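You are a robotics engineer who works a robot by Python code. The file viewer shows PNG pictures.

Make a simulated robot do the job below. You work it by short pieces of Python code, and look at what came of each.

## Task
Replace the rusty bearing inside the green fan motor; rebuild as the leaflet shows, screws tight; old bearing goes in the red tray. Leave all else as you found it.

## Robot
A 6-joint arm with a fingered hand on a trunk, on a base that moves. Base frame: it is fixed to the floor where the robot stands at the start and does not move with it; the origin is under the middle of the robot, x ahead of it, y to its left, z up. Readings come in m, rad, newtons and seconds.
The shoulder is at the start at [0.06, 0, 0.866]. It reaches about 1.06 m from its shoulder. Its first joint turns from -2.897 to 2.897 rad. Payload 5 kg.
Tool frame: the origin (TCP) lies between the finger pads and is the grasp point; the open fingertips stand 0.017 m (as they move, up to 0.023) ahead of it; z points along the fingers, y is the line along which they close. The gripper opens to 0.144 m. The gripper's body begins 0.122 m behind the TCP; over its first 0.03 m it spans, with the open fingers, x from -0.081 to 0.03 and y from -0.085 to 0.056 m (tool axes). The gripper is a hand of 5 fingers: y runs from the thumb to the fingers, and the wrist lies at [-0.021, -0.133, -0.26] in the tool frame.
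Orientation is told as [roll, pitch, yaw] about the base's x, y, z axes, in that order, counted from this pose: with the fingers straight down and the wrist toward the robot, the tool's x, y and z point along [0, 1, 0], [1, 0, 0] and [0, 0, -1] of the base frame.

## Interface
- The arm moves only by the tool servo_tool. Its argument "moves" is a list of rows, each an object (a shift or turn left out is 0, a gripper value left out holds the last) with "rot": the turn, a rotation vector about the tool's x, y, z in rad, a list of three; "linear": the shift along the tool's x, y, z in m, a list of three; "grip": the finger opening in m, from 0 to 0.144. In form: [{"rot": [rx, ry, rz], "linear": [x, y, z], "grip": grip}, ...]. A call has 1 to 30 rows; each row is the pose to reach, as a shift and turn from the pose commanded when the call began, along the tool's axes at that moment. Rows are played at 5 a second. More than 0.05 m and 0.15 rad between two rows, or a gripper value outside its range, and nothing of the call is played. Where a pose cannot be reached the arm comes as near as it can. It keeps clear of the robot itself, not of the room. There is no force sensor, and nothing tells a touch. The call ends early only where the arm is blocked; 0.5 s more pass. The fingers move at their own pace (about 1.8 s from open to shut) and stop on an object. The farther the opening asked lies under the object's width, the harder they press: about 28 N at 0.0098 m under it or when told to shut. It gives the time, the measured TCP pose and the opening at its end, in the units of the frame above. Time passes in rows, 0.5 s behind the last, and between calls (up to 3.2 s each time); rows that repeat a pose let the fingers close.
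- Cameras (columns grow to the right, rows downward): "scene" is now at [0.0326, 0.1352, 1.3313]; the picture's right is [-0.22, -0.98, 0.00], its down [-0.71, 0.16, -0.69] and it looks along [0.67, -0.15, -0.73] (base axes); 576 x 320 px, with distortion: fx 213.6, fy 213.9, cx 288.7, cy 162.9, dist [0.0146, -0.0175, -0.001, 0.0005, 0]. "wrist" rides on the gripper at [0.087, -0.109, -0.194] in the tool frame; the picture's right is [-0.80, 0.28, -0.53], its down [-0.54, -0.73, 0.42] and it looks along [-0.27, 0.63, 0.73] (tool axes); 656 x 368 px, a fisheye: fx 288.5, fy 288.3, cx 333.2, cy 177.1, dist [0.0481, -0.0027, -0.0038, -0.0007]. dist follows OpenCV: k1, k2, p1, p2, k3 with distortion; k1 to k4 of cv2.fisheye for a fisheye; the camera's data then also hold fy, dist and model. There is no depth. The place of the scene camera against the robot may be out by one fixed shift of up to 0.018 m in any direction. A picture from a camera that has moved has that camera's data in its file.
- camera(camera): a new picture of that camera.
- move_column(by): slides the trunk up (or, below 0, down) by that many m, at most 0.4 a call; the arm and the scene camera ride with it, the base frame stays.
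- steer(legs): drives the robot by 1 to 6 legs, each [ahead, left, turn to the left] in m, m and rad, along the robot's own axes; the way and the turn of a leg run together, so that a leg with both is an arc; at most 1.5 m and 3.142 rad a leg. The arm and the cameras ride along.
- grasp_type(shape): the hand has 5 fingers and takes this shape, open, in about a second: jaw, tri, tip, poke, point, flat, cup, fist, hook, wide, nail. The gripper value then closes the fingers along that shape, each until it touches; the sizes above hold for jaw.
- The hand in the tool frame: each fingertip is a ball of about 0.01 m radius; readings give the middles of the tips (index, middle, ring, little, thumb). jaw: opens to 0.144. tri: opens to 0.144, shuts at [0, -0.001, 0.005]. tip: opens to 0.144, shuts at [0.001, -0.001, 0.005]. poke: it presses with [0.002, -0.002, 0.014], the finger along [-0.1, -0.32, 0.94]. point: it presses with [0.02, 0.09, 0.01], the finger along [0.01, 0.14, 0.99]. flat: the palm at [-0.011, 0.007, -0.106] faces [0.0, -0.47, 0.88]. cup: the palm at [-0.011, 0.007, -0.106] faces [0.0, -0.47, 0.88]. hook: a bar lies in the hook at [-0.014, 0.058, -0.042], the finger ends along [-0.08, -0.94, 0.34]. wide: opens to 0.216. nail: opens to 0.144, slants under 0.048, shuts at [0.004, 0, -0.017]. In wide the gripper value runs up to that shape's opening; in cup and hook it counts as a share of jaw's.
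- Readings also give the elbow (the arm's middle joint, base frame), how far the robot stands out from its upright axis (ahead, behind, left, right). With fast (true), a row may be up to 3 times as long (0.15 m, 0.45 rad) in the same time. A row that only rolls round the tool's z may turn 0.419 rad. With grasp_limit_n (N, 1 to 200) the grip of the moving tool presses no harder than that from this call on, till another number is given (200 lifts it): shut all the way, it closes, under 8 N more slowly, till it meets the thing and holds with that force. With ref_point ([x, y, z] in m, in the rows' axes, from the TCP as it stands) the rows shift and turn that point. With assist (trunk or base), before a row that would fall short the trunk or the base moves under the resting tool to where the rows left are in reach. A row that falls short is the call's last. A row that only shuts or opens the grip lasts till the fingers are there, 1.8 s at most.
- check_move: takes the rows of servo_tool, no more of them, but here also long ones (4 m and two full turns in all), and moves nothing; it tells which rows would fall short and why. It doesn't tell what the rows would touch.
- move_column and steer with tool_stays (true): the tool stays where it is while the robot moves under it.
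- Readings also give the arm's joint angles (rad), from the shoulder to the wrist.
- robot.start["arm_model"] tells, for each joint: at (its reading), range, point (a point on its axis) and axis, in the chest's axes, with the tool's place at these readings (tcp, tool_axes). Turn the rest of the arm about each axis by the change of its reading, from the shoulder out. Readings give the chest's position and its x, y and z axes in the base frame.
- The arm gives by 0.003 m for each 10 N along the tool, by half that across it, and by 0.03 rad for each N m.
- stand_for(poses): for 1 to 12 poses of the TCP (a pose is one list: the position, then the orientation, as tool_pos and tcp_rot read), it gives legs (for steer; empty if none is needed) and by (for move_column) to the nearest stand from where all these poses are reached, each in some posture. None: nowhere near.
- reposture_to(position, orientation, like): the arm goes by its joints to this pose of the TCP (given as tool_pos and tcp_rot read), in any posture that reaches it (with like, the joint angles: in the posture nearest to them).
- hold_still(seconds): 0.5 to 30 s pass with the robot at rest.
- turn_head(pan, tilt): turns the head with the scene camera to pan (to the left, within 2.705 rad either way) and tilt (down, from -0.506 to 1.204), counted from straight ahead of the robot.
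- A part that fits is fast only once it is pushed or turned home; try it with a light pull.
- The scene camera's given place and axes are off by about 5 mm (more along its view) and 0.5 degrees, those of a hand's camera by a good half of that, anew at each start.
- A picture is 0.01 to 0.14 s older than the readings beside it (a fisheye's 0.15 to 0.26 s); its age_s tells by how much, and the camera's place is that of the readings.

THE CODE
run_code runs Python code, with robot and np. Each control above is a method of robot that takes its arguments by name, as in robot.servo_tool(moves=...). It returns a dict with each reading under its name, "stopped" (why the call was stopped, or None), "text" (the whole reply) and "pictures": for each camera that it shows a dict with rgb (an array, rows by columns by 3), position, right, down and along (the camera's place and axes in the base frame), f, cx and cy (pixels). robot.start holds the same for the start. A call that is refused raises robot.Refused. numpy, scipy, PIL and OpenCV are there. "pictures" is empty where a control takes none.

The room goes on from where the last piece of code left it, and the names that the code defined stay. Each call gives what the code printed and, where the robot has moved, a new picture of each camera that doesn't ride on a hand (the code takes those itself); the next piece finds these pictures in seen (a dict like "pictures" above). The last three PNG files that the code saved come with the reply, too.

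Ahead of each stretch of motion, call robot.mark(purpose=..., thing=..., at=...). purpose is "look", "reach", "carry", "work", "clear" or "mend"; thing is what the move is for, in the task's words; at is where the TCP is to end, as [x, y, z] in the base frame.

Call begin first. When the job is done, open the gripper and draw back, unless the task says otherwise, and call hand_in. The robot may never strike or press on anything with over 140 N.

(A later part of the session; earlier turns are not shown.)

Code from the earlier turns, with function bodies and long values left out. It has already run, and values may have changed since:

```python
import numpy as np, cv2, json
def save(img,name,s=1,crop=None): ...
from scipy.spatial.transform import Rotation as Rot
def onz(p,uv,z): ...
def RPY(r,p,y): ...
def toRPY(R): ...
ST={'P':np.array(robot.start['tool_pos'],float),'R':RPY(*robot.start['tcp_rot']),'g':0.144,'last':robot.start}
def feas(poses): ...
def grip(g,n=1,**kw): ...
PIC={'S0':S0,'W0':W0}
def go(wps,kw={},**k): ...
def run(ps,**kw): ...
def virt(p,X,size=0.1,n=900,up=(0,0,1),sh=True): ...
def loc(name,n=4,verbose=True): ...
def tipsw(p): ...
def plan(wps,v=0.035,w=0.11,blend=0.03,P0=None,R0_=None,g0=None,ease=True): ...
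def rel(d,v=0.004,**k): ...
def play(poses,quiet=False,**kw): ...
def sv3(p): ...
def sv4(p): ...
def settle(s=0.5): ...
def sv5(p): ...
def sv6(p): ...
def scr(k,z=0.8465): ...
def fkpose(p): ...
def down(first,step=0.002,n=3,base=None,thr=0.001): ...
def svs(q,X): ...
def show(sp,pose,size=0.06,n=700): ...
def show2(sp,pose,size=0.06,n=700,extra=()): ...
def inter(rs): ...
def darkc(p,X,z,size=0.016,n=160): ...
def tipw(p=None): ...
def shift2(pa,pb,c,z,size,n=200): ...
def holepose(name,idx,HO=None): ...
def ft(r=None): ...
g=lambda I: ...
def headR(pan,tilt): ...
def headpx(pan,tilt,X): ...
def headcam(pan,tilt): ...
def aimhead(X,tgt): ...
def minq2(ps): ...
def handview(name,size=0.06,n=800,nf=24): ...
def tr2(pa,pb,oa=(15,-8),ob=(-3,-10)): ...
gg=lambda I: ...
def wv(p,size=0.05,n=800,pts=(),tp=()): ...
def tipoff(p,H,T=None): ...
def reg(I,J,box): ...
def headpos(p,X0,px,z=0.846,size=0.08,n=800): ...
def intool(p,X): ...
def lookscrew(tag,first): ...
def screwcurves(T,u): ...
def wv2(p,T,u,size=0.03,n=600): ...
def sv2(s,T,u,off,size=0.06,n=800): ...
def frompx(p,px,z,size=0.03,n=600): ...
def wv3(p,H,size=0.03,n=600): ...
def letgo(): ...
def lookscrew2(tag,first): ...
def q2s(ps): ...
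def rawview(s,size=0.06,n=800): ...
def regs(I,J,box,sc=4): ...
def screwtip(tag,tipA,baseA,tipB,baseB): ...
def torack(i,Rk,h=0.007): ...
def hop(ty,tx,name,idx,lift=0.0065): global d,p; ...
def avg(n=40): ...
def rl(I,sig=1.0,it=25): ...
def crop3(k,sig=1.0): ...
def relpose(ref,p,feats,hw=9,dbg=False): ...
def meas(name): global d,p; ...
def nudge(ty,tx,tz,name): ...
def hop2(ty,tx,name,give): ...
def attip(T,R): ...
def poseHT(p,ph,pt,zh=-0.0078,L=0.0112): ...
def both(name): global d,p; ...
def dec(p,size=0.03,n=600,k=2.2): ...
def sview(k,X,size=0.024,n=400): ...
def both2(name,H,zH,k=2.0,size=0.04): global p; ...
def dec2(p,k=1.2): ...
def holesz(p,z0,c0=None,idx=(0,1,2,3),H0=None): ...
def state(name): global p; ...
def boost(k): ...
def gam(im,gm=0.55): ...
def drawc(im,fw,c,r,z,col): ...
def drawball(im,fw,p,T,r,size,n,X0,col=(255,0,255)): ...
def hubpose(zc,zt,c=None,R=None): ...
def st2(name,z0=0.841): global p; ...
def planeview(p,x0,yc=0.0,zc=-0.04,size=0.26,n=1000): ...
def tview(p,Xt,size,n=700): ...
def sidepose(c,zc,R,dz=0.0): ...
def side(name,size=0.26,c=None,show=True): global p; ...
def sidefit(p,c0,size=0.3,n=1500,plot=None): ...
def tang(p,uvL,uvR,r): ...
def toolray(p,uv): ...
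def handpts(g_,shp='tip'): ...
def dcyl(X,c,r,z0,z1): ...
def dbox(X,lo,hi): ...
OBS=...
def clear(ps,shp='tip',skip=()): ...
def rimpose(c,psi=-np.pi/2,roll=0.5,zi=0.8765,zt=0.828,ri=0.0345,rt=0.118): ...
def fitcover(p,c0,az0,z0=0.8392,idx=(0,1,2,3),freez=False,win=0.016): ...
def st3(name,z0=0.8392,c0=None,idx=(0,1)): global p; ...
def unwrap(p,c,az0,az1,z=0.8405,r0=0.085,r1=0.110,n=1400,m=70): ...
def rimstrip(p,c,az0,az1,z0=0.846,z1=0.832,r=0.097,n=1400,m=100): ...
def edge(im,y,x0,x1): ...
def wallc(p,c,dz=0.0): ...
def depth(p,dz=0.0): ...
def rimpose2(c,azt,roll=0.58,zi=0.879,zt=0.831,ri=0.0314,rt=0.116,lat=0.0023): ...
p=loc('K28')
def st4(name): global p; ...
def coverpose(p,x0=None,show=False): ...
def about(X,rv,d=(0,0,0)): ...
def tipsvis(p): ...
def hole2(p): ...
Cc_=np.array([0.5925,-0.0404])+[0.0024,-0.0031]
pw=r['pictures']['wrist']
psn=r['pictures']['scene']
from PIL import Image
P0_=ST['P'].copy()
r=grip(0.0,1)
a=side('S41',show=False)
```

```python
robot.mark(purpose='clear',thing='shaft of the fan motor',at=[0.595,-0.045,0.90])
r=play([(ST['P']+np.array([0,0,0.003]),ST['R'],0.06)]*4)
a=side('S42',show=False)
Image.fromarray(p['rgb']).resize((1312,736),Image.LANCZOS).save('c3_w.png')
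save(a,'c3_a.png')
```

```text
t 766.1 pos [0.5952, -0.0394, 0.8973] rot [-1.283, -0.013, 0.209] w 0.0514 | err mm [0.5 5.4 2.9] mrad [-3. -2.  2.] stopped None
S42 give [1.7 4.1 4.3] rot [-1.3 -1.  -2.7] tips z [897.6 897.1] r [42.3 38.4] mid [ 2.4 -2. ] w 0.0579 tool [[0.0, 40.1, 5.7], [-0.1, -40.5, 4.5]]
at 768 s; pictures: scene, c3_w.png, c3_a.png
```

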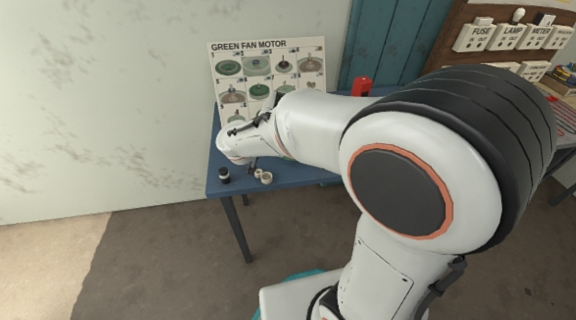

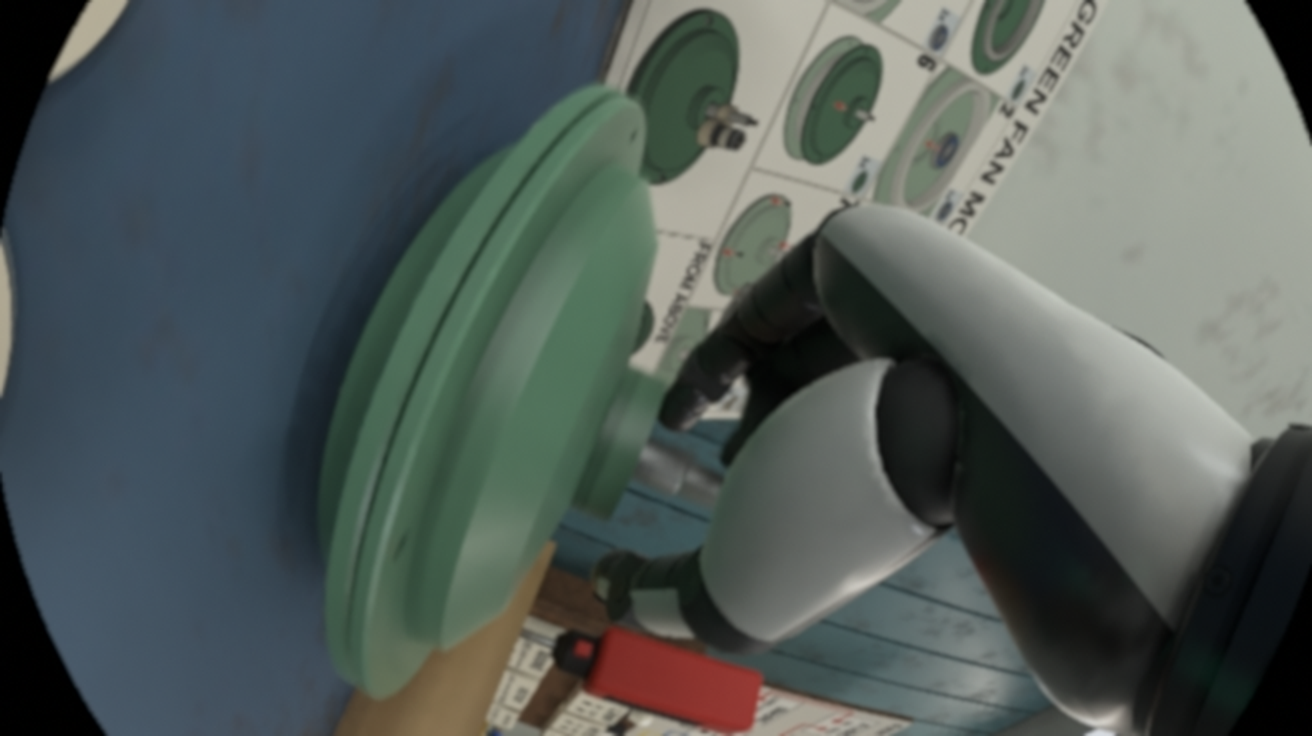

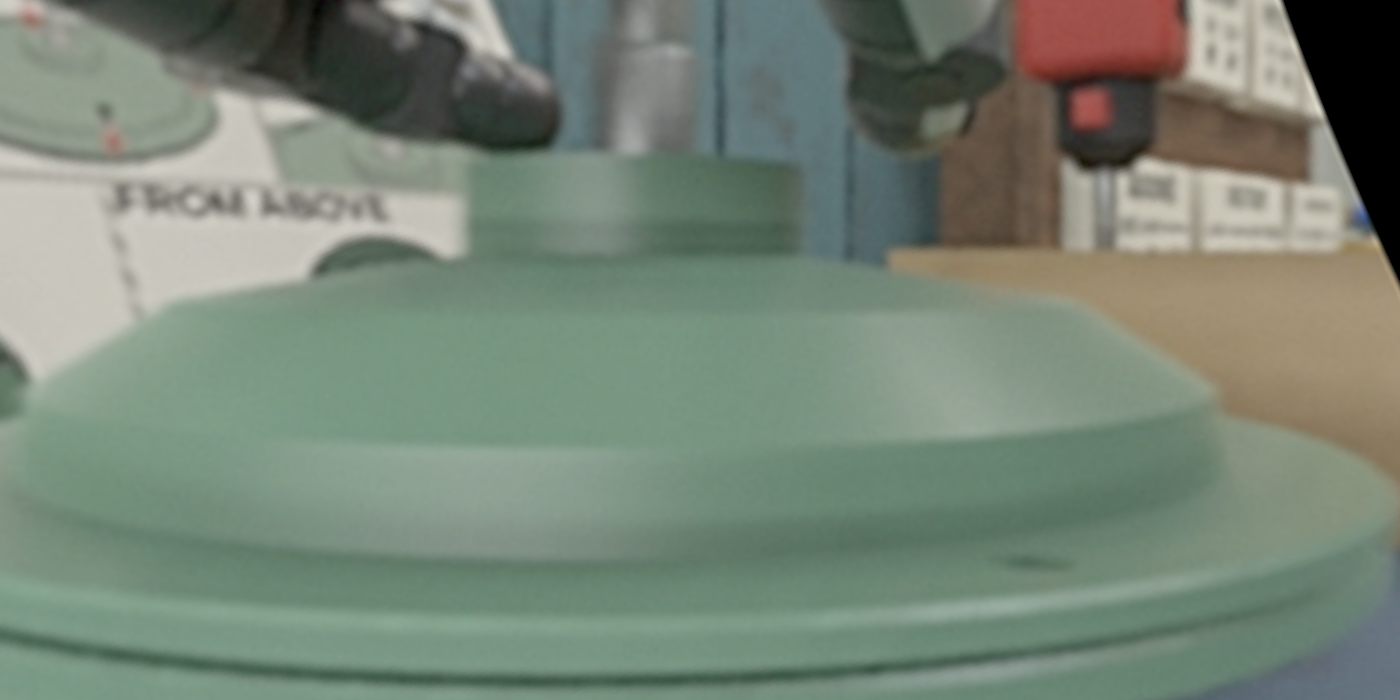

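```python
names=list(PIC.keys());print(len(names));
k0=[i for i,n in enumerate(names) if n=='R45'][0]
for n in names[k0:]:
    q=PIC[n]
    if 'tips' not in q or 'pose' not in q: print(n,list(q.keys()));continue
    T=tipsw(q);g=np.linalg.norm((T[0]-T[4])[:2])
    print(n,'rpy',np.round(toRPY(q['pose'][1]),2),'z i,m,t',np.round(T[[0,1,4],2]*1000,1),'halfgap',round(g*500,1),'tool',np.round(q['tips'][[0,1,4]]*1000,1).tolist())
print(list(q.keys()))
```

```text
t', 'down', 'along', 'f', 'cx', 'cy', 'fy', 'dist', 'model', 'age_s', 'rgb', 'tcp', 'Rt', 'tips', 'rawc']
K13 rpy [ 0.58 -0.32 -1.58] z i,m,t [879.2 901.7 827.4] halfgap 78.1 tool [[0.6, 81.4, 4.3], [-11.5, -4.8, -66.4], [0.1, -83.2, 3.8]]
K14 rpy [ 0.59 -0.32 -1.59] z i,m,t [878.8 915.  831. ] halfgap 71.7 tool [[1.3, 77.9, 4.9], [-12.4, -3.5, -83.1], [1.7, -73.3, 4.6]]
K15 rpy [ 0.61 -0.34 -1.6 ] z i,m,t [895.7 920.2 850.1] halfgap 66.9 tool [[0.1, 70.1, 6.5], [-11.8, -5.4, -66.6], [-0.4, -71.2, 3.5]]
K16 rpy [ 0.61 -0.34 -1.6 ] z i,m,t [895.7 920.2 850.1] halfgap 66.9 tool [[0.1, 70.1, 6.5], [-11.8, -5.4, -66.6], [-0.4, -71.2, 3.5]]
K17 rpy [-1.28  0.01  0.21] z i,m,t [874.5 907.2 877.1] halfgap 44.8 tool [[0.1, 44.2, 6.4], [-11.8, -5.4, -66.6], [-1.1, -45.4, 3.8]]
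K18 rpy [-1.28 -0.02  0.21] z i,m,t [875.5 908.8 876.9] halfgap 33.6 tool [[-0.1, 30.8, 4.8], [-11.6, -5.2, -75.6], [-2.7, -36.4, 4.7]]
K18b rpy [-1.28 -0.02  0.21] z i,m,t [876.8 914.2 877.3] halfgap 23.1 tool [[1.2, 22.6, 2.9], [-12.6, -4.6, -82.5], [0.0, -23.5, 2.5]]
K19_0 rpy [-1.28 -0.02  0.21] z i,m,t [874.7 910.  876.6] halfgap 23.9 tool [[1.3, 23.2, 5.3], [-12.0, -5.3, -75.2], [-0.9, -24.6, 3.1]]
K20 rpy [-1.28 -0.02  0.21] z i,m,t [875.1 907.1 875.9] halfgap 40.6 tool [[0.0, 40.0, 4.7], [-11.6, -6.4, -69.9], [-1.9, -41.2, 3.9]]
K21_0 rpy [-1.28 -0.02  0.2 ] z i,m,t [876.  910.3 877.1] halfgap 33.6 tool [[-0.4, 32.5, 6.0], [-11.6, -6.2, -78.7], [-2.1, -34.7, 3.6]]
K21_1 rpy [-1.28 -0.02  0.2 ] z i,m,t [876.  911.8 877.1] halfgap 33.6 tool [[-0.4, 32.5, 6.0], [-12.0, -3.2, -82.2], [-2.1, -34.7, 3.6]]
K21_2 rpy [-1.28 -0.02  0.2 ] z i,m,t [876.  911.8 877.1] halfgap 33.6 tool [[-0.4, 32.5, 6.0], [-12.0, -3.2, -82.2], [-2.1, -34.7, 3.6]]
K21_3 rpy [-1.28 -0.02  0.2 ] z i,m,t [876.  911.8 877.1] halfgap 33.6 tool [[-0.4, 32.5, 6.0], [-12.0, -3.2, -82.2], [-2.1, -34.7, 3.6]]
K22 rpy [-1.28 -0.02  0.2 ] z i,m,t [877.6 913.7 877.9] halfgap 30.4 tool [[0.1, 29.1, 4.6], [-12.0, -3.2, -82.2], [-1.2, -31.7, 4.1]]
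K22b rpy [-1.28 -0.02  0.2 ] z i,m,t [877.6 913.7 878. ] halfgap 30.4 tool [[0.1, 29.1, 4.6], [-12.0, -3.2, -82.2], [-1.2, -31.7, 4.1]]
K23 rpy [-1.28 -0.02  0.2 ] z i,m,t [877.4 913.6 877.8] halfgap 30.4 tool [[0.1, 29.1, 4.6], [-12.0, -3.2, -82.2], [-1.2, -31.7, 4.1]]
K24 rpy [-1.28 -0.02  0.21] z i,m,t [878.9 915.9 880.2] halfgap 29.6 tool [[0.6, 28.2, 6.0], [-12.0, -3.2, -82.2], [-1.4, -31.0, 4.1]]
K25 rpy [-1.28 -0.02  0.21] z i,m,t [878.9 914.4 879.5] halfgap 28.6 tool [[-1.1, 27.8, 6.4], [-12.0, -3.2, -82.2], [-2.1, -29.4, 3.9]]
K26 rpy [-1.28 -0.02  0.21] z i,m,t [878.7 915.2 880.9] halfgap 29.1 tool [[0.1, 28.7, 6.1], [-12.0, -3.2, -82.2], [-3.0, -29.5, 4.5]]
K26b rpy [-1.28 -0.02  0.21] z i,m,t [878.9 915.2 880. ] halfgap 29.4 tool [[0.1, 28.7, 6.1], [-12.0, -3.2, -82.2], [-1.7, -30.1, 3.9]]
K27 rpy [-1.29 -0.03  0.21] z i,m,t [889.7 926.1 892. ] halfgap 13.9 tool [[1.6, 11.6, 2.9], [-11.9, -3.0, -82.4], [-1.3, -16.1, 1.5]]
K27b rpy [-1.29 -0.03  0.21] z i,m,t [889.5 922.7 892.4] halfgap 14.1 tool [[1.7, 11.3, 3.2], [-11.2, -5.8, -73.4], [-2.5, -16.7, 4.1]]
K28 rpy [ 0.59 -0.33 -1.37] z i,m,t [925.3 948.6 875.6] halfgap 76.3 tool [[1.2, 77.7, 5.5], [-12.7, -5.2, -66.9], [0.2, -82.7, 2.6]]
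K29 rpy [ 0.58 -0.32 -1.37] z i,m,t [879.3 902.6 829.9] halfgap 77.5 tool [[0.4, 79.9, 4.8], [-12.7, -5.2, -66.9], [0.2, -82.7, 2.6]]
K30 rpy [ 0.58 -0.32 -1.38] z i,m,t [879.5 914.9 830.4] halfgap 73.2 tool [[-0.3, 78.0, 4.9], [-11.9, -3.8, -80.1], [-0.4, -76.4, 5.3]]
K30b rpy [ 0.58 -0.32 -1.38] z i,m,t [879.6 914.9 830.4] halfgap 73.2 tool [[-0.3, 78.0, 4.9], [-11.9, -3.8, -80.1], [-0.4, -76.4, 5.3]]
K31 rpy [ 0.58 -0.3  -1.38] z i,m,t [878.7 917.1 834. ] halfgap 73.0 tool [[-0.9, 76.5, 4.7], [-12.5, -4.2, -81.0], [-0.1, -76.2, 4.8]]
K32 rpy [ 0.58 -0.3  -1.38] z i,m,t [878.9 919.5 834.9] halfgap 72.3 tool [[0.1, 76.4, 5.2], [-12.0, -2.5, -82.8], [0.8, -74.7, 5.2]]
K33 rpy [ 0.58 -0.29 -1.38] z i,m,t [877.9 920.2 835.7] halfgap 71.5 tool [[-1.4, 74.4, 5.1], [-12.0, -2.5, -82.8], [0.8, -74.7, 5.2]]
K34 rpy [ 0.58 -0.29 -1.38] z i,m,t [879.4 921.8 837.6] halfgap 71.5 tool [[-1.1, 74.3, 4.8], [-12.0, -2.5, -82.8], [0.8, -74.7, 5.2]]
K35_0 rpy [ 0.59 -0.29 -1.39] z i,m,t [879.3 921.9 838. ] halfgap 71.1 tool [[-2.4, 73.9, 4.8], [-12.0, -2.5, -82.8], [1.5, -74.1, 5.3]]
K35_1 rpy [ 0.59 -0.3  -1.39] z i,m,t [879.3 921.7 837.6] halfgap 71.0 tool [[-2.4, 73.9, 4.8], [-12.0, -2.5, -82.8], [1.5, -74.1, 5.3]]
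K35_2 rpy [ 0.59 -0.31 -1.38] z i,m,t [879.4 920.7 837.4] halfgap 71.0 tool [[-2.4, 73.9, 4.8], [-12.0, -2.5, -82.8], [3.0, -74.0, 5.2]]
K36 rpy [ 0.58 -0.3  -1.49] z i,m,t [880.8 922.7 837.1] halfgap 71.2 tool [[-0.8, 74.6, 5.2], [-12.0, -2.5, -82.8], [-1.4, -74.3, 4.9]]
K37_0 rpy [ 0.58 -0.29 -1.49] z i,m,t [880.9 919.9 838.2] halfgap 72.4 tool [[-0.7, 75.7, 5.2], [-11.4, -3.7, -78.4], [-0.3, -75.3, 5.2]]
K37_1 rpy [ 0.58 -0.27 -1.5 ] z i,m,t [882.1 921.5 841.6] halfgap 72.1 tool [[0.4, 75.4, 4.9], [-11.4, -3.7, -78.4], [-0.2, -74.4, 4.8]]
K37_2 rpy [ 0.58 -0.25 -1.5 ] z i,m,t [881.8 922.9 843.1] halfgap 71.7 tool [[0.4, 75.4, 4.9], [-11.4, -3.7, -78.4], [0.0, -73.2, 6.1]]
K37_3 rpy [ 0.58 -0.23 -1.5 ] z i,m,t [881.7 924.8 846.1] halfgap 72.1 tool [[0.4, 75.4, 4.9], [-11.4, -3.7, -78.4], [0.0, -73.2, 6.1]]
K37_4 rpy [ 0.58 -0.22 -1.5 ] z i,m,t [881.8 926.4 848.5] halfgap 72.4 tool [[0.4, 75.4, 4.9], [-11.4, -3.7, -78.4], [0.0, -73.2, 6.1]]
K38_0 rpy [ 0.58 -0.22 -1.5 ] z i,m,t [881.8 926.8 848.9] halfgap 71.8 tool [[0.0, 74.1, 4.7], [-11.4, -3.7, -78.4], [0.0, -73.2, 6.1]]
K38_1 rpy [ 0.58 -0.22 -1.5 ] z i,m,t [880.9 927.2 849.2] halfgap 70.8 tool [[-0.1, 72.0, 5.6], [-11.4, -3.7, -78.4], [0.0, -73.2, 6.1]]
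K38_2 rpy [ 0.58 -0.22 -1.49] z i,m,t [879.1 927.  849. ] halfgap 70.3 tool [[-0.7, 70.6, 6.7], [-11.4, -3.7, -78.4], [0.0, -73.2, 6.1]]
K39_0 rpy [ 0.58 -0.21 -1.49] z i,m,t [877.8 926.  849. ] halfgap 69.1 tool [[-0.2, 67.4, 6.1], [-11.4, -3.7, -78.4], [0.4, -73.8, 5.2]]
K39_1 rpy [ 0.58 -0.21 -1.49] z i,m,t [878.9 923.8 851.2] halfgap 68.1 tool [[0.1, 66.7, 5.9], [-12.0, -4.3, -75.0], [-0.1, -72.2, 3.9]]
K39_2 rpy [ 0.58 -0.21 -1.49] z i,m,t [879.5 916.7 850.1] halfgap 71.3 tool [[0.7, 70.5, 6.2], [-12.0, -5.3, -67.1], [0.0, -75.1, 4.1]]
K39_3 rpy [ 0.58 -0.21 -1.49] z i,m,t [879.5 916.8 850.6] halfgap 71.8 tool [[0.7, 70.5, 6.2], [-12.0, -5.3, -67.1], [0.2, -76.0, 3.6]]
K40_0 rpy [ 0.58 -0.21 -1.49] z i,m,t [883.3 921.  857. ] halfgap 64.2 tool [[0.7, 70.5, 6.2], [-12.0, -5.3, -67.1], [1.2, -60.6, 5.8]]
K40_1 rpy [ 0.58 -0.22 -1.49] z i,m,t [884.  921.1 854.6] halfgap 69.8 tool [[0.7, 70.5, 6.2], [-12.0, -5.3, -67.1], [0.1, -72.1, 4.6]]
K40_2 rpy [ 0.58 -0.21 -1.49] z i,m,t [886.6 923.7 857. ] halfgap 69.5 tool [[0.7, 70.5, 6.2], [-12.0, -5.3, -67.1], [-0.8, -71.5, 4.4]]
K40_3 rpy [ 0.58 -0.22 -1.49] z i,m,t [888.  925.  858.4] halfgap 69.4 tool [[0.7, 70.5, 6.2], [-12.0, -5.3, -67.1], [-0.8, -71.5, 4.4]]
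K41 rpy [-1.28 -0.02  0.21] z i,m,t [880.8 912.5 880.6] halfgap 41.8 tool [[-0.1, 40.9, 6.3], [-11.7, -6.5, -67.3], [-0.4, -42.6, 3.7]]
K42 rpy [-1.28 -0.01  0.21] z i,m,t [877.5 910.4 878. ] halfgap 40.9 tool [[0.8, 40.2, 4.5], [-12.7, -5.0, -66.9], [-0.9, -41.6, 4.3]]
K43 rpy [-1.28 -0.02  0.21] z i,m,t [879.  915.8 880.7] halfgap 29.8 tool [[0.1, 27.4, 5.8], [-12.0, -3.2, -83.5], [-2.2, -32.1, 4.2]]
K44 rpy [-1.28 -0.02  0.21] z i,m,t [878.9 915.8 880.1] halfgap 29.5 tool [[0.1, 27.4, 5.8], [-12.0, -3.2, -83.5], [-1.5, -31.6, 3.9]]
S40 rpy [-1.28 -0.03  0.21] z i,m,t [887.5 924.3 890.6] halfgap 15.0 tool [[0.7, 14.8, 4.0], [-12.2, -3.2, -84.1], [-2.5, -15.0, 0.4]]
S41 rpy [-1.28 -0.03  0.21] z i,m,t [891.5 932.1 904.6] halfgap 7.9 tool [[6.3, -11.9, -4.8], [-12.5, -3.2, -84.1], [-7.0, 3.7, -4.6]]
S42 rpy [-1.28 -0.01  0.2 ] z i,m,t [897.6 928.5 897.1] halfgap 40.3 tool [[0.0, 40.1, 5.7], [-12.5, -3.0, -62.3], [-0.1, -40.5, 4.5]]
['position', 'right', 'down', 'along', 'f', 'cx', 'cy', 'fy', 'dist', 'model', 'age_s', 'rgb', 'tcp', 'Rt', 'tips', 'raw', 'cmd', 'q', 'pose', 'd']
at 768 s; pictures: none, as the robot has not moved
```

```python
k1=names.index('K13')
for n in names[k0:k1]:
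    q=PIC[n]
    if 'tips' not in q: continue
    if 'pose' not in q:
        q=dict(q);q['pose']=(q['tcp'],q['Rt'])
    T=tipsw(q);g=np.linalg.norm((T[0]-T[4])[:2])
    print(n,'rpy',np.round(toRPY(q['pose'][1]),2),'z',np.round(T[[0,1,4],2]*1000,1),'hg',round(g*500,1),'give',np.round((q['pose'][0]-q['cmd'][0])*1000,1) if 'cmd' in q else '','tool',np.round(q['tips'][[0,1,4]]*1000).astype(int).tolist())
```

```text
R45 rpy [-0.1   0.15  1.05] z [913.7 968.3 922.4] hg 20.8 give [-0.5 -1.4  1.3] tool [[3, 21, -16], [-12, -5, -66], [3, -22, -18]]
H1 rpy [-0.  -0.   0.1] z [996.4 995.5 997.1] hg 82.4 give [-0.4 -0.3  0.4] tool [[12, 82, 4], [-12, 82, 5], [0, -83, 3]]
H2 rpy [-0.   0.   0.1] z [880.1 879.2 881. ] hg 43.8 give [-1.  -0.4  1.8] tool [[11, 43, 5], [-11, 42, 6], [0, -44, 4]]
H3 rpy [-0.  -0.   0.1] z [877.4 877.5 878. ] hg 43.8 give [-0.3 -0.6  3.2] tool [[11, 43, 5], [-12, 43, 5], [0, -44, 4]]
H4 rpy [-0.  -0.   0.1] z [878.  879.1 879.3] hg 33.8 give [-0.5 -0.5  4.3] tool [[12, 32, 5], [-12, 34, 4], [0, -34, 4]]
H5 rpy [-0.  -0.   0.1] z [889.6 889.4 890.1] hg 25.8 give [ 0.4 -1.7  5.6] tool [[12, 25, 4], [-12, 29, 4], [0, -25, 3]]
H6 rpy [-0.  -0.   0.1] z [876.1 876.7 877.6] hg 43.8 give [-0.  -0.7  3.1] tool [[13, 42, 6], [-13, 43, 5], [0, -45, 4]]
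H7 rpy [-0.   -0.01  0.1 ] z [877.  878.7 878.7] hg 32.6 give [ 0.2 -1.   4.5] tool [[13, 29, 6], [-12, 31, 5], [0, -35, 4]]
H8 rpy [ 0.   -0.01  0.1 ] z [893.1 893.3 894. ] hg 19.6 give [ 1.6 -1.1 13.6] tool [[12, 18, 4], [-13, 24, 4], [1, -19, 3]]
H9 rpy [-0.  -0.   0.1] z [875.9 877.6 877.3] hg 43.6 give [-0.4 -1.2  2.5] tool [[12, 43, 6], [-12, 43, 5], [0, -43, 5]]
H10 rpy [-0.   -0.01  0.1 ] z [878.4 878.5 879.6] hg 32.4 give [ 0.4 -1.   4.2] tool [[12, 29, 6], [-13, 33, 6], [-1, -35, 4]]
H11 rpy [-0.  -0.   0.1] z [882.4 882.5 883.8] hg 29.1 give [ 0.4 -0.4  3.4] tool [[14, 26, 6], [-12, 30, 6], [0, -31, 4]]
H12 rpy [-0.  -0.   0.1] z [882.4 882.5 883.8] hg 29.1 give [ 0.4 -0.4  3.3] tool [[14, 26, 6], [-12, 30, 6], [0, -31, 4]]
sH12 rpy [-0.  -0.   0.1] z [883.2 883.3 884.5] hg 29.1 give  tool [[14, 26, 6], [-12, 30, 6], [0, -31, 4]]
J1 rpy [-0.   0.   0.1] z [901.1 900.2 902.9] hg 42.0 give [-0.2 -0.7  2.1] tool [[8, 42, 6], [-15, 41, 7], [1, -42, 4]]
K0 rpy [-0.  -0.   0.1] z [901.5 900.5 903. ] hg 42.0 give [-0.6  0.3  2.3] tool [[8, 42, 6], [-15, 41, 7], [1, -42, 4]]
sK0 rpy [-0.  -0.   0.1] z [901.5 900.5 903. ] hg 42.0 give  tool [[8, 42, 6], [-15, 41, 7], [1, -42, 4]]
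K1 rpy [ 0.13 -0.02  0.11] z [895.8 952.9 893.9] hg 40.8 give [ 0.1 -0.9  1.8] tool [[0, 40, -6], [-13, -5, -66], [0, -42, -6]]
K2 rpy [0.13 0.01 0.1 ] z [878.6 937.1 878.8] hg 40.9 give [-1.  -1.4  4.7] tool [[0, 40, -6], [-13, -5, -67], [0, -42, -6]]
K3 rpy [0.14 0.   0.09] z [880.3 947.8 880.5] hg 32.5 give [-0.8 -0.9  1.4] tool [[2, 31, -13], [-13, -3, -83], [1, -34, -13]]
K4 rpy [0.14 0.   0.1 ] z [892.5 941.2 893.8] hg 27.1 give [-0.1 -1.1  3. ] tool [[3, 26, -16], [-12, -5, -68], [3, -28, -18]]
K5 rpy [-1.3   0.    0.32] z [885.6 916.7 885.9] hg 44.5 give [-0.2 -0.5  3.6] tool [[-1, 43, 7], [-12, -5, -68], [0, -46, 5]]
K6 rpy [-1.3  -0.    0.32] z [874.8 905.2 875. ] hg 44.1 give [-0.   0.1  4.6] tool [[-1, 43, 7], [-12, -5, -68], [0, -45, 4]]
K7 rpy [-1.3  -0.    0.32] z [876.1 909.3 877.2] hg 33.8 give [-0.5  0.1  5.1] tool [[-1, 32, 5], [-13, -6, -78], [-2, -35, 4]]
K8 rpy [-1.3   0.    0.32] z [878.4 914.2 879.5] hg 14.8 give [0.  2.2 5.1] tool [[2, 14, 4], [-11, -4, -81], [1, -16, 3]]
K9 rpy [-1.3  -0.    0.32] z [874.2 905.8 875. ] hg 44.8 give [-0.1 -1.   3.9] tool [[0, 44, 6], [-13, -5, -67], [-1, -45, 5]]
K10 rpy [-1.3  -0.01  0.32] z [877.2 911.5 881.4] hg 25.1 give [ 2.1 -5.3  7.6] tool [[1, 23, 4], [-12, -5, -78], [-4, -27, 3]]
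K11 rpy [-1.3  -0.01  0.32] z [876.7 912.  880.6] hg 25.7 give [ 1.1 -5.2  6.6] tool [[1, 24, 4], [-12, -3, -84], [-4, -27, 3]]
K12 rpy [ 0.58 -0.32 -1.58] z [937.1 960.4 886.2] hg 78.0 give [-0.5 -0.6 -0. ] tool [[0, 81, 4], [-12, -5, -66], [0, -83, 4]]
sK12 rpy [ 0.58 -0.32 -1.58] z [938.9 962.  887.7] hg 78.0 give  tool [[0, 81, 4], [-12, -5, -66], [0, -83, 4]]
at 768 s; pictures: none, as the robot has not moved
```

```python
p=PIC['S42']
im,b,fw=virt(p,(Cc_[0],Cc_[1],0.86),0.26,1400)
# hub silhouette edges and hole from the picture
c=tang(p,b(468,600),b(802,600),0.0265);print('hub',c)
print('hole',onz(p,b(1035,962),0.8405))
```

```text
hub [ 0.5834 -0.0121]
hole [[0.496  0.0347 0.8405]]
at 768 s; pictures: none, as the robot has not moved
```

```python
Cc_=np.array([0.584,-0.012])
Ru=RPY(0,0,0.1)
P1=ST['P']+np.array([0,0.005,0.10])
Ph=np.array([0.584,-0.012,1.0])
wps=[(ST['P']+np.array([0,0.003,0.04]),ST['R'],0.058,0.03),(P1,RPY(-1.05,0,0.2),0.05),(Ph,Ru,0.045)]
ps=plan(wps,v=0.04,w=0.13)
print(feas(ps),len(ps))
print(OBS)
```

```text
(np.float64(4.3967772020002025e-06), np.float64(0.09635249535752183), np.float64(0.2040932012328438), array([ 0.1197, -0.1493,  0.    ,  1.722 , -0.1353,  1.1021, -0.5711])) 14
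{'shaft': <function <lambda> at 0x7f72a9112660>, 'dome': <function <lambda> at 0x7f72a9112480>, 'flange': <function <lambda> at 0x7f72a9110360>, 'table': <function <lambda> at 0x7f72a9111f80>, 'cap': <function <lambda> at 0x7f72a91105e0>, 'clip': <function <lambda> at 0x7f72a91122a0>, 'block': <function <lambda> at 0x7f72a9112160>, 'red': <function <lambda> at 0x7f72a91128e0>, 'yel': <function <lambda> at 0x7f72a9111760>, 'leaf': <function <lambda> at 0x7f72a9112a20>}
at 768 s; pictures: none, as the robot has not moved
```

```python
clear(ps)
robot.mark(purpose='reach',thing='shaft of the fan motor',at=list(Ph))
run(ps)
settle();p=loc('T1')
Image.fromarray(p['rgb']).resize((1312,736),Image.LANCZOS).save('c3_w.png')
```

```text
shaft -2 mm@0 [-12, 8, -48]; dome 35 mm@0 [0, -40, 4]; clip 32 mm@0 [87, -109, -200]; leaf 35 mm@3 [-21, -133, -260]
t 770.8 pos [0.5846, -0.0122, 1.0014] rot [-0.001, 0.0, 0.104] w 0.0457 | err mm [ 0.6 -0.2  1.4] mrad [-1. -0.  4.] stopped None
T1 31 pose [ 0.5843 -0.0118  1.0012] [-0.0018 -0.0008  0.1017] vs cmd [0.3 0.2 1.2] [-1.7 -0.9  1.7]
at 771 s; pictures: scene, c3_w.png
```

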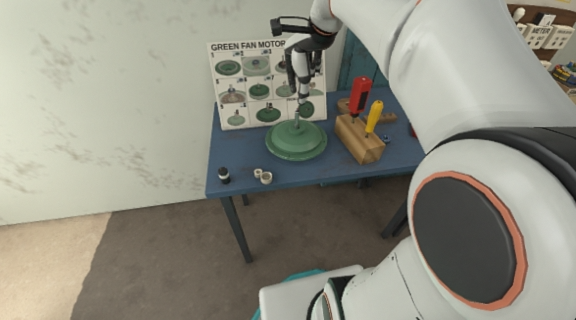

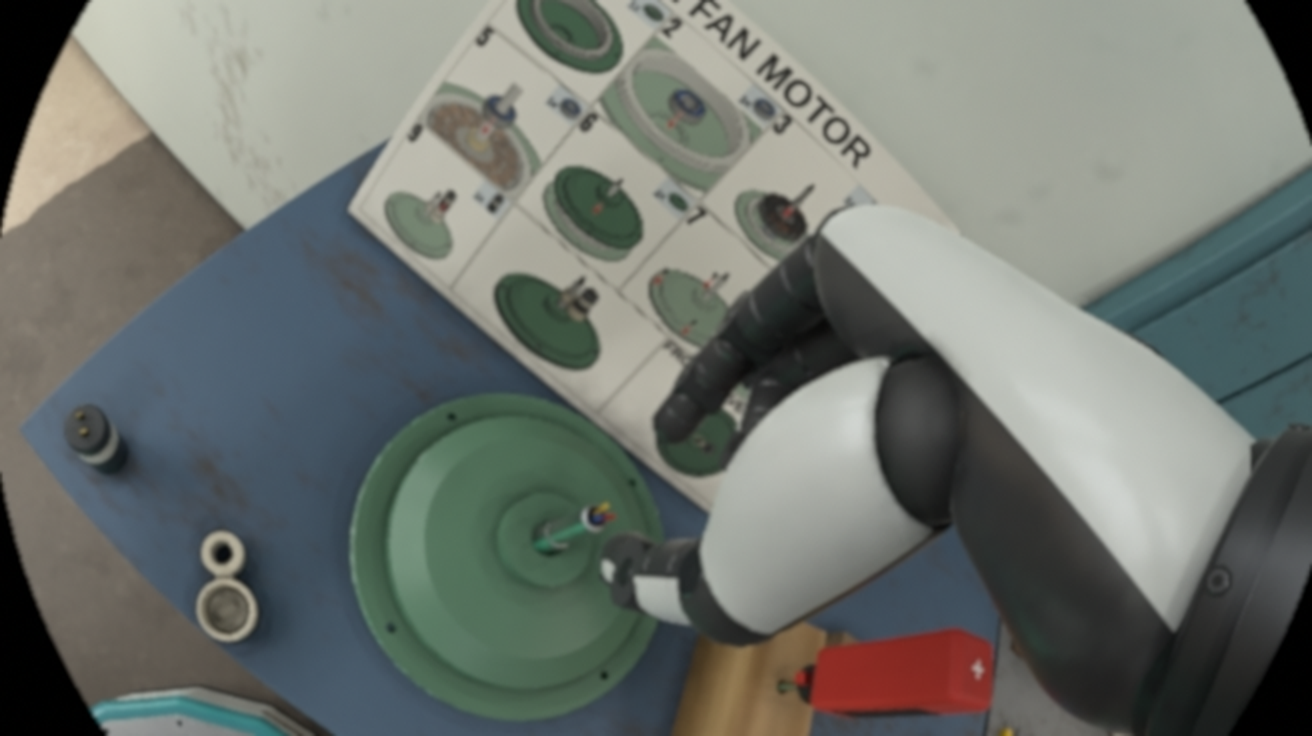

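```python
p=PIC['T1']
H=onz(p,np.array([[452,416],[631,483],[604,675],[391,628]])/2-0.25,0.8392);print(H,H.mean(0))
c0=H.mean(0)[:2];az0=np.arctan2(*(H[0,:2]-c0)[::-1]);print(np.degrees(az0))
x,f=fitcover(p,c0,az0);print(x,np.degrees(x[2]),f)
im,b,fw=virt(p,(x[0],x[1],0.90),0.12,1000);im=np.ascontiguousarray(gam(im,0.7))
drawc(im,fw,x[:2],0.0265,0.8817,(255,255,0));drawc(im,fw,x[:2],0.006,0.944,(255,0,255))
save(im,'c3_a.png')
im,b,fw=virt(p,(0.80,0.03,0.95),0.52,1500);save(gam(im,0.9),'c3_b.png')
```

```text
[[ 0.6274  0.0741  0.8392]
 [ 0.6678 -0.0563  0.8392]
 [ 0.5378 -0.099   0.8392]
 [ 0.4952  0.0316  0.8392]] [ 0.582  -0.0124  0.8392]
62.304388083677836
[ 0.582  -0.0124  1.0981  0.8392] 62.91375595047137 [-0.1  0.5  0.  -0.3  0.  -0.   0.  -0.   0. ]
at 771 s; pictures: c3_a.png, c3_b.png
```

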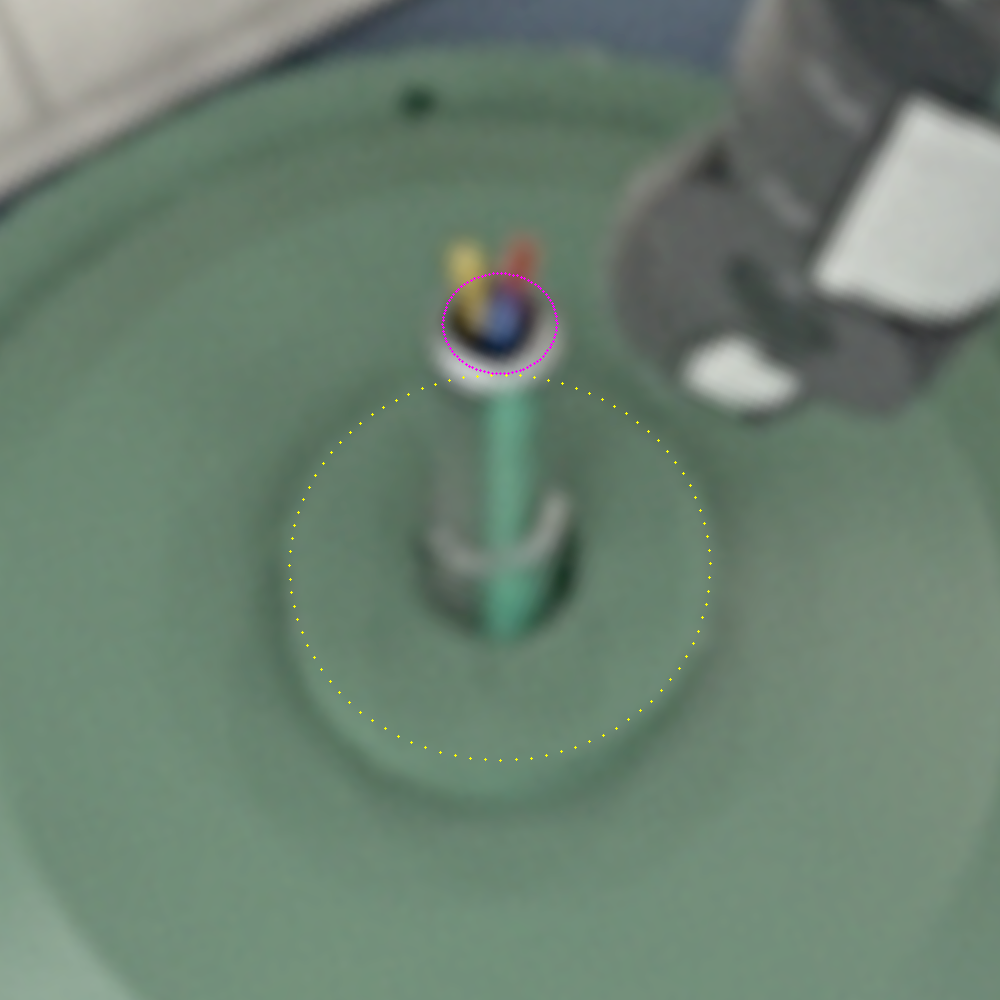

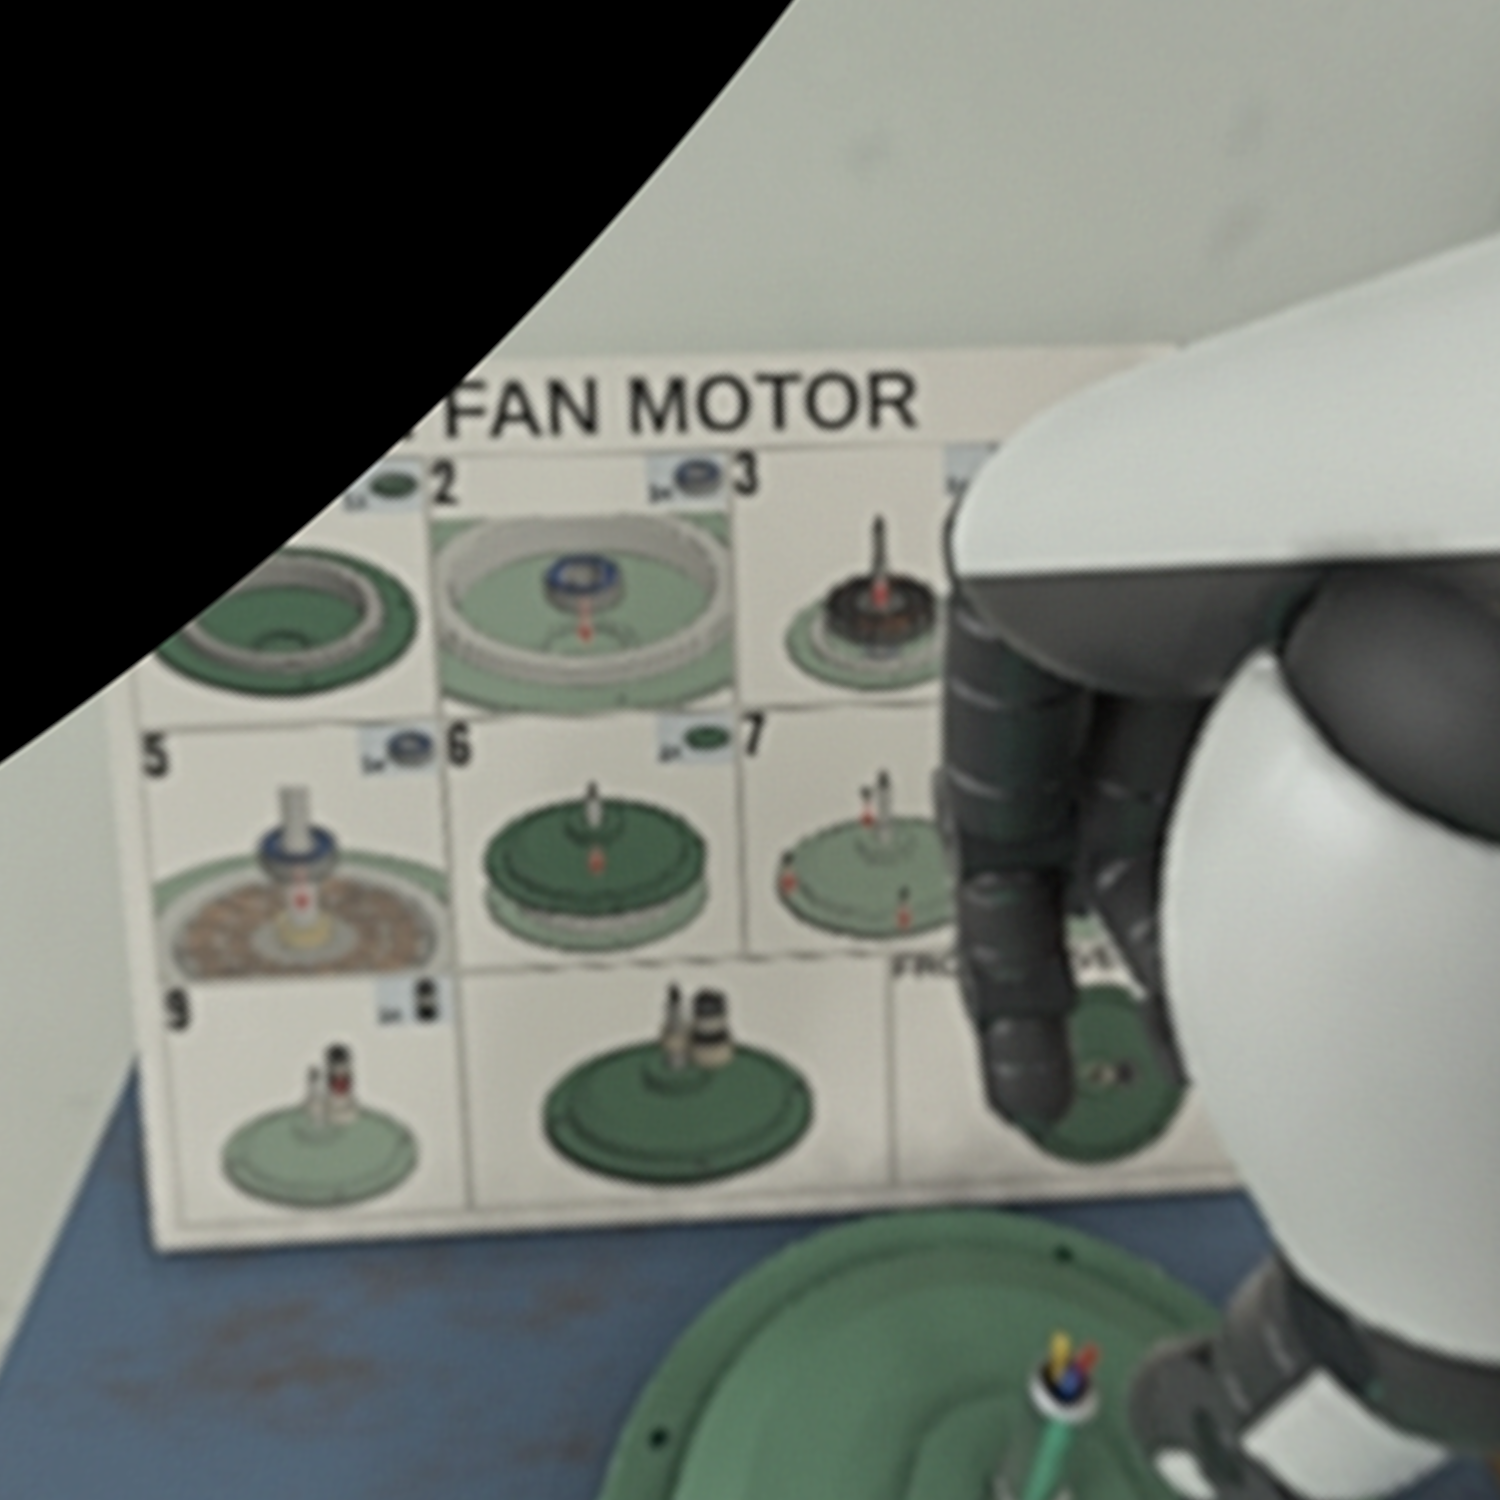

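```python
Cc_=np.array([0.582,-0.0124]);AZ=1.098
Pg=np.array([0.5818,-0.0124,0.919])+Ru@np.array([0,0.0007,0])
robot.mark(purpose='reach',thing='shaft of the fan motor',at=list(Pg))
go([(np.r_[Pg[:2],0.96],Ru,0.036),(Pg,Ru,0.024)],v=0.025)
settle();p=loc('T2');print(np.round(p['tips'][[0,4]]*1000,1),np.round(tipsw(p)[[0,4]],4))
im,b,fw=virt(p,(Cc_[0],Cc_[1],0.91),0.12,1000);im=np.ascontiguousarray(gam(im,0.7))
drawc(im,fw,Cc_,0.0265,0.8817,(255,255,0));drawc(im,fw,Cc_,0.006,0.944,(255,0,255))
save(im,'c3_a.png')
```

```text
t 773.0 pos [0.5842, -0.0114, 0.9197] rot [0.008, -0.003, 0.1] w 0.0229 | err mm [1.7 0.9 0.7] mrad [ 8. -2.  0.] stopped None
T2 24 pose [ 0.584  -0.0115  0.9194] [ 0.0069 -0.0012  0.1012] vs cmd [1.5 0.8 0.4] [ 7.  -0.5  1.2]
[[ -0.4  21.3   5.4]
 [  0.8 -24.4   4.6]] [[ 0.6053 -0.0097  0.914 ]
 [ 0.5597 -0.0132  0.9147]]
at 774 s; pictures: scene, c3_a.png
```

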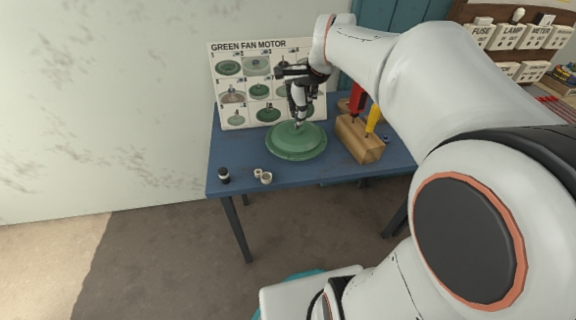

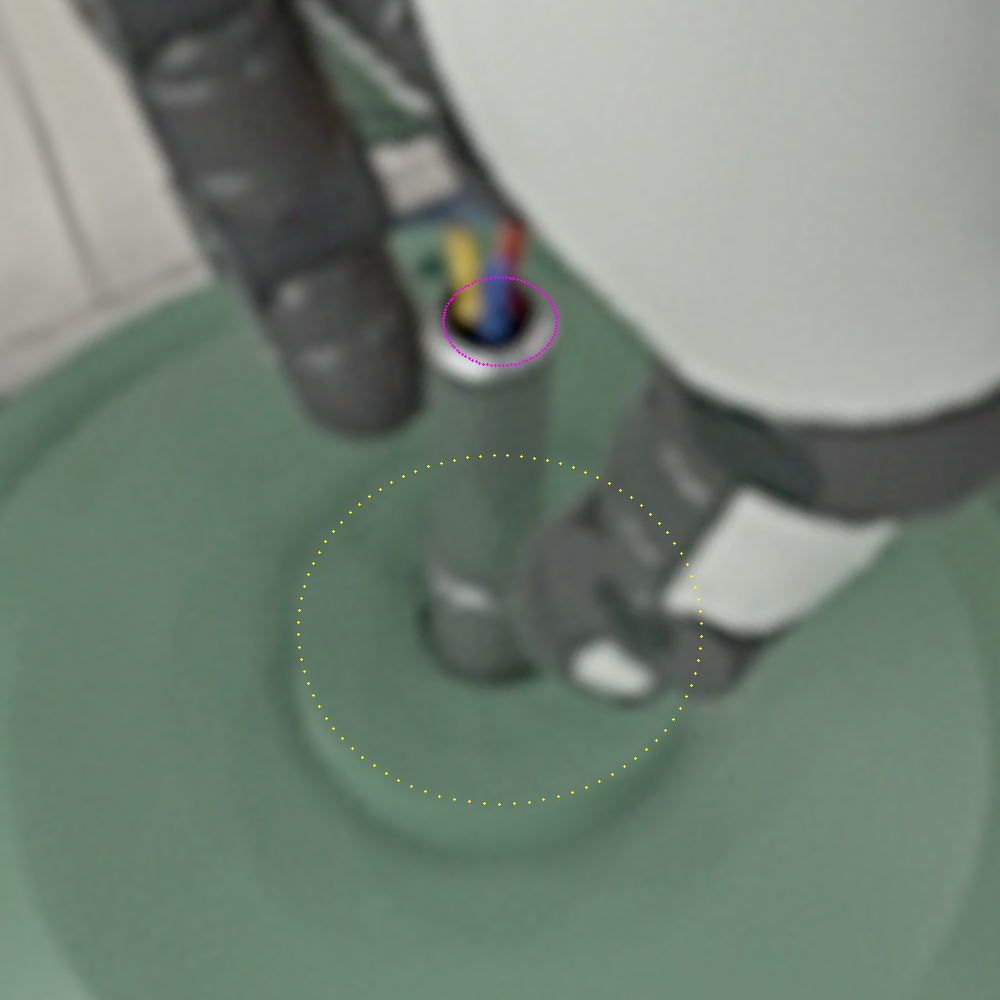

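```python
robot.mark(purpose='work',thing='stator shaft with the cover',at=list(Pg+[0,0,0.01]))
r=grip(0.0,1,grasp_limit_n=200)
def top(name,c=None,size=0.3,zc=0.86):
    global p
    settle();p=loc(name,verbose=False);T=tipsw(p)[[0,4]];c=Cc_ if c is None else c
    print(name,'give',np.round((p['pose'][0]-ST['P'])*1000,1),'rot',np.round(Rot.from_matrix(p['pose'][1]@ST['R'].T).as_rotvec()*1000,1),'tips',np.round(T*1000,1).tolist(),'w',ST['last']['gripper_width'],'tool',np.round(p['tips'][[0,4]]*1000,1).tolist())
    im,b,fw=virt(p,(c[0],c[1],zc),size,1000);return np.ascontiguousarray(gam(im,0.7))
a=top('T3');save(a,'c3_a.png')
print(fitcover(p,Cc_,AZ,idx=(0,1,2),freez=True))
```

```text
t 775.1 pos [0.584, -0.0112, 0.9193] rot [0.008, -0.003, 0.1] w 0.0081 | err mm [1.5 1.1 0.3] mrad [ 8. -2.  0.] stopped None
T3 give [1.7 0.5 0. ] rot [ 7.7 -0.9  1.2] tips [[594.6, -8.8, 913.5], [568.6, -13.4, 915.0]] w 0.0081 tool [[1.9, 10.7, 5.6], [0.0, -15.6, 4.0]]
(array([ 0.5818, -0.012 ,  1.0978,  0.8405]), array([-0.1,  0.2, -0.1, -0.2,  0.2,  0. ,  0. ]))
at 776 s; pictures: scene, c3_a.png
```

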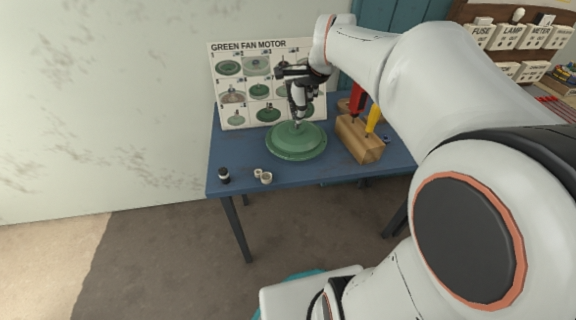

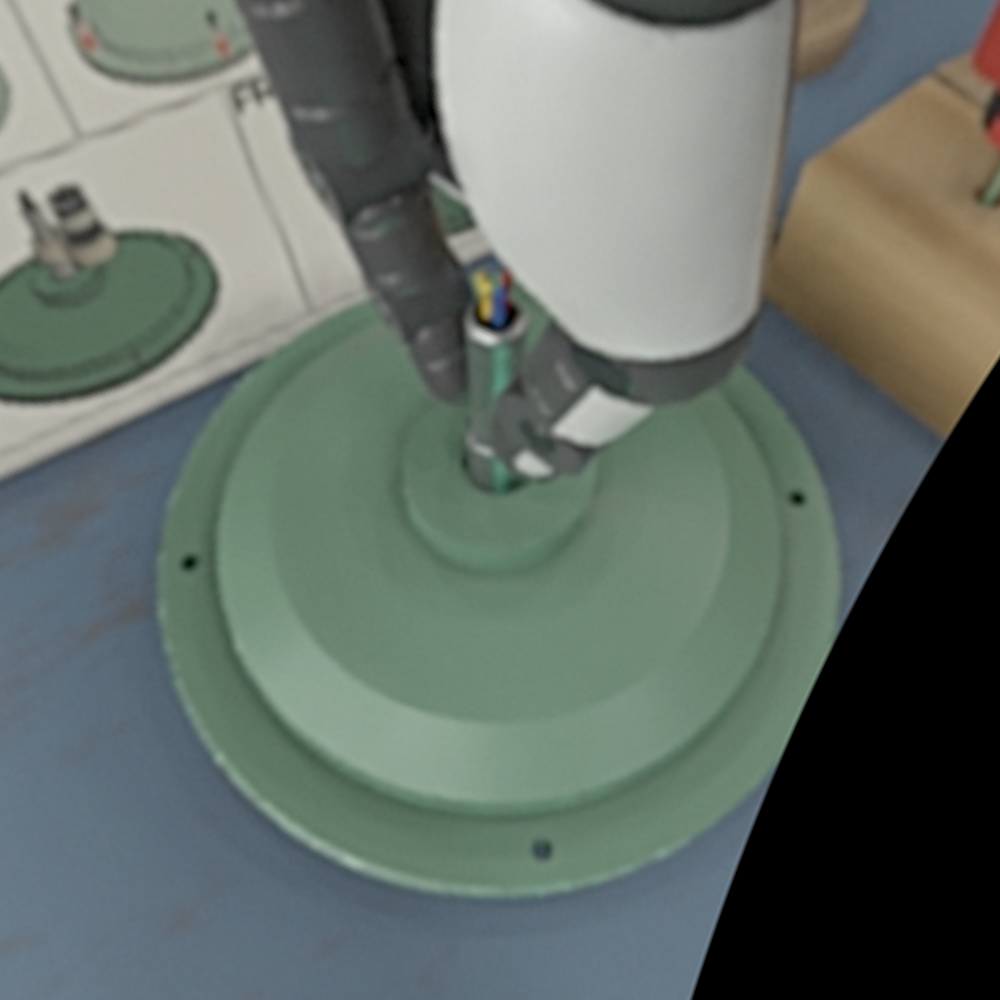

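```python
r=rel([0,0,0.006],v=0.003)
a=top('T4');save(a,'c3_a.png')
print(fitcover(p,Cc_,AZ,z0=0.8405,idx=(0,1,2),freez=True))
```

```text
t 776.7 pos [0.583, -0.0115, 0.9217] rot [0.008, -0.001, 0.1] w 0.0075 | err mm [ 0.5  0.8 -3.3] mrad [ 8. -0.  0.] stopped None
T4 give [1.8 3.1 3.5] rot [ 3.7 -5.8 -1. ] tips [[585.2, -5.6, 926.5], [576.9, -13.9, 927.8]] w 0.006 tool [[3.5, 1.2, 2.0], [-3.9, -7.8, 0.6]]
code178:6: RuntimeWarning: invalid value encountered in divide
  m=np.hypot(xx-c[0],yy-c[1])<0.0045/size*n;ww=w*m;c=np.array([(ww*xx).sum(),(ww*yy).sum()])/ww.sum()
Traceback (most recent call last):
  File "code361", line 3, in <module>
    print(fitcover(p,Cc_,AZ,z0=0.8405,idx=(0,1,2),freez=True))
          ~~~~~~~~^^^^^^^^^^^^^^^^^^^^^^^^^^^^^^^^^^^^^^^^^^^
  File "code317", line 6, in fitcover
    s_=least_squares(lambda d:np.r_[(proj(p,H(d[:2],d[2],d[3]))-uv).ravel(),0 if freez else (d[3]-z0)*1e4],np.r_[c0,az0,z0],x_scale=[1e-3,1e-3,1e-2,1e-3])
ValueError: Residuals are not finite in the initial point.
at 777 s; pictures: scene, c3_a.png
```

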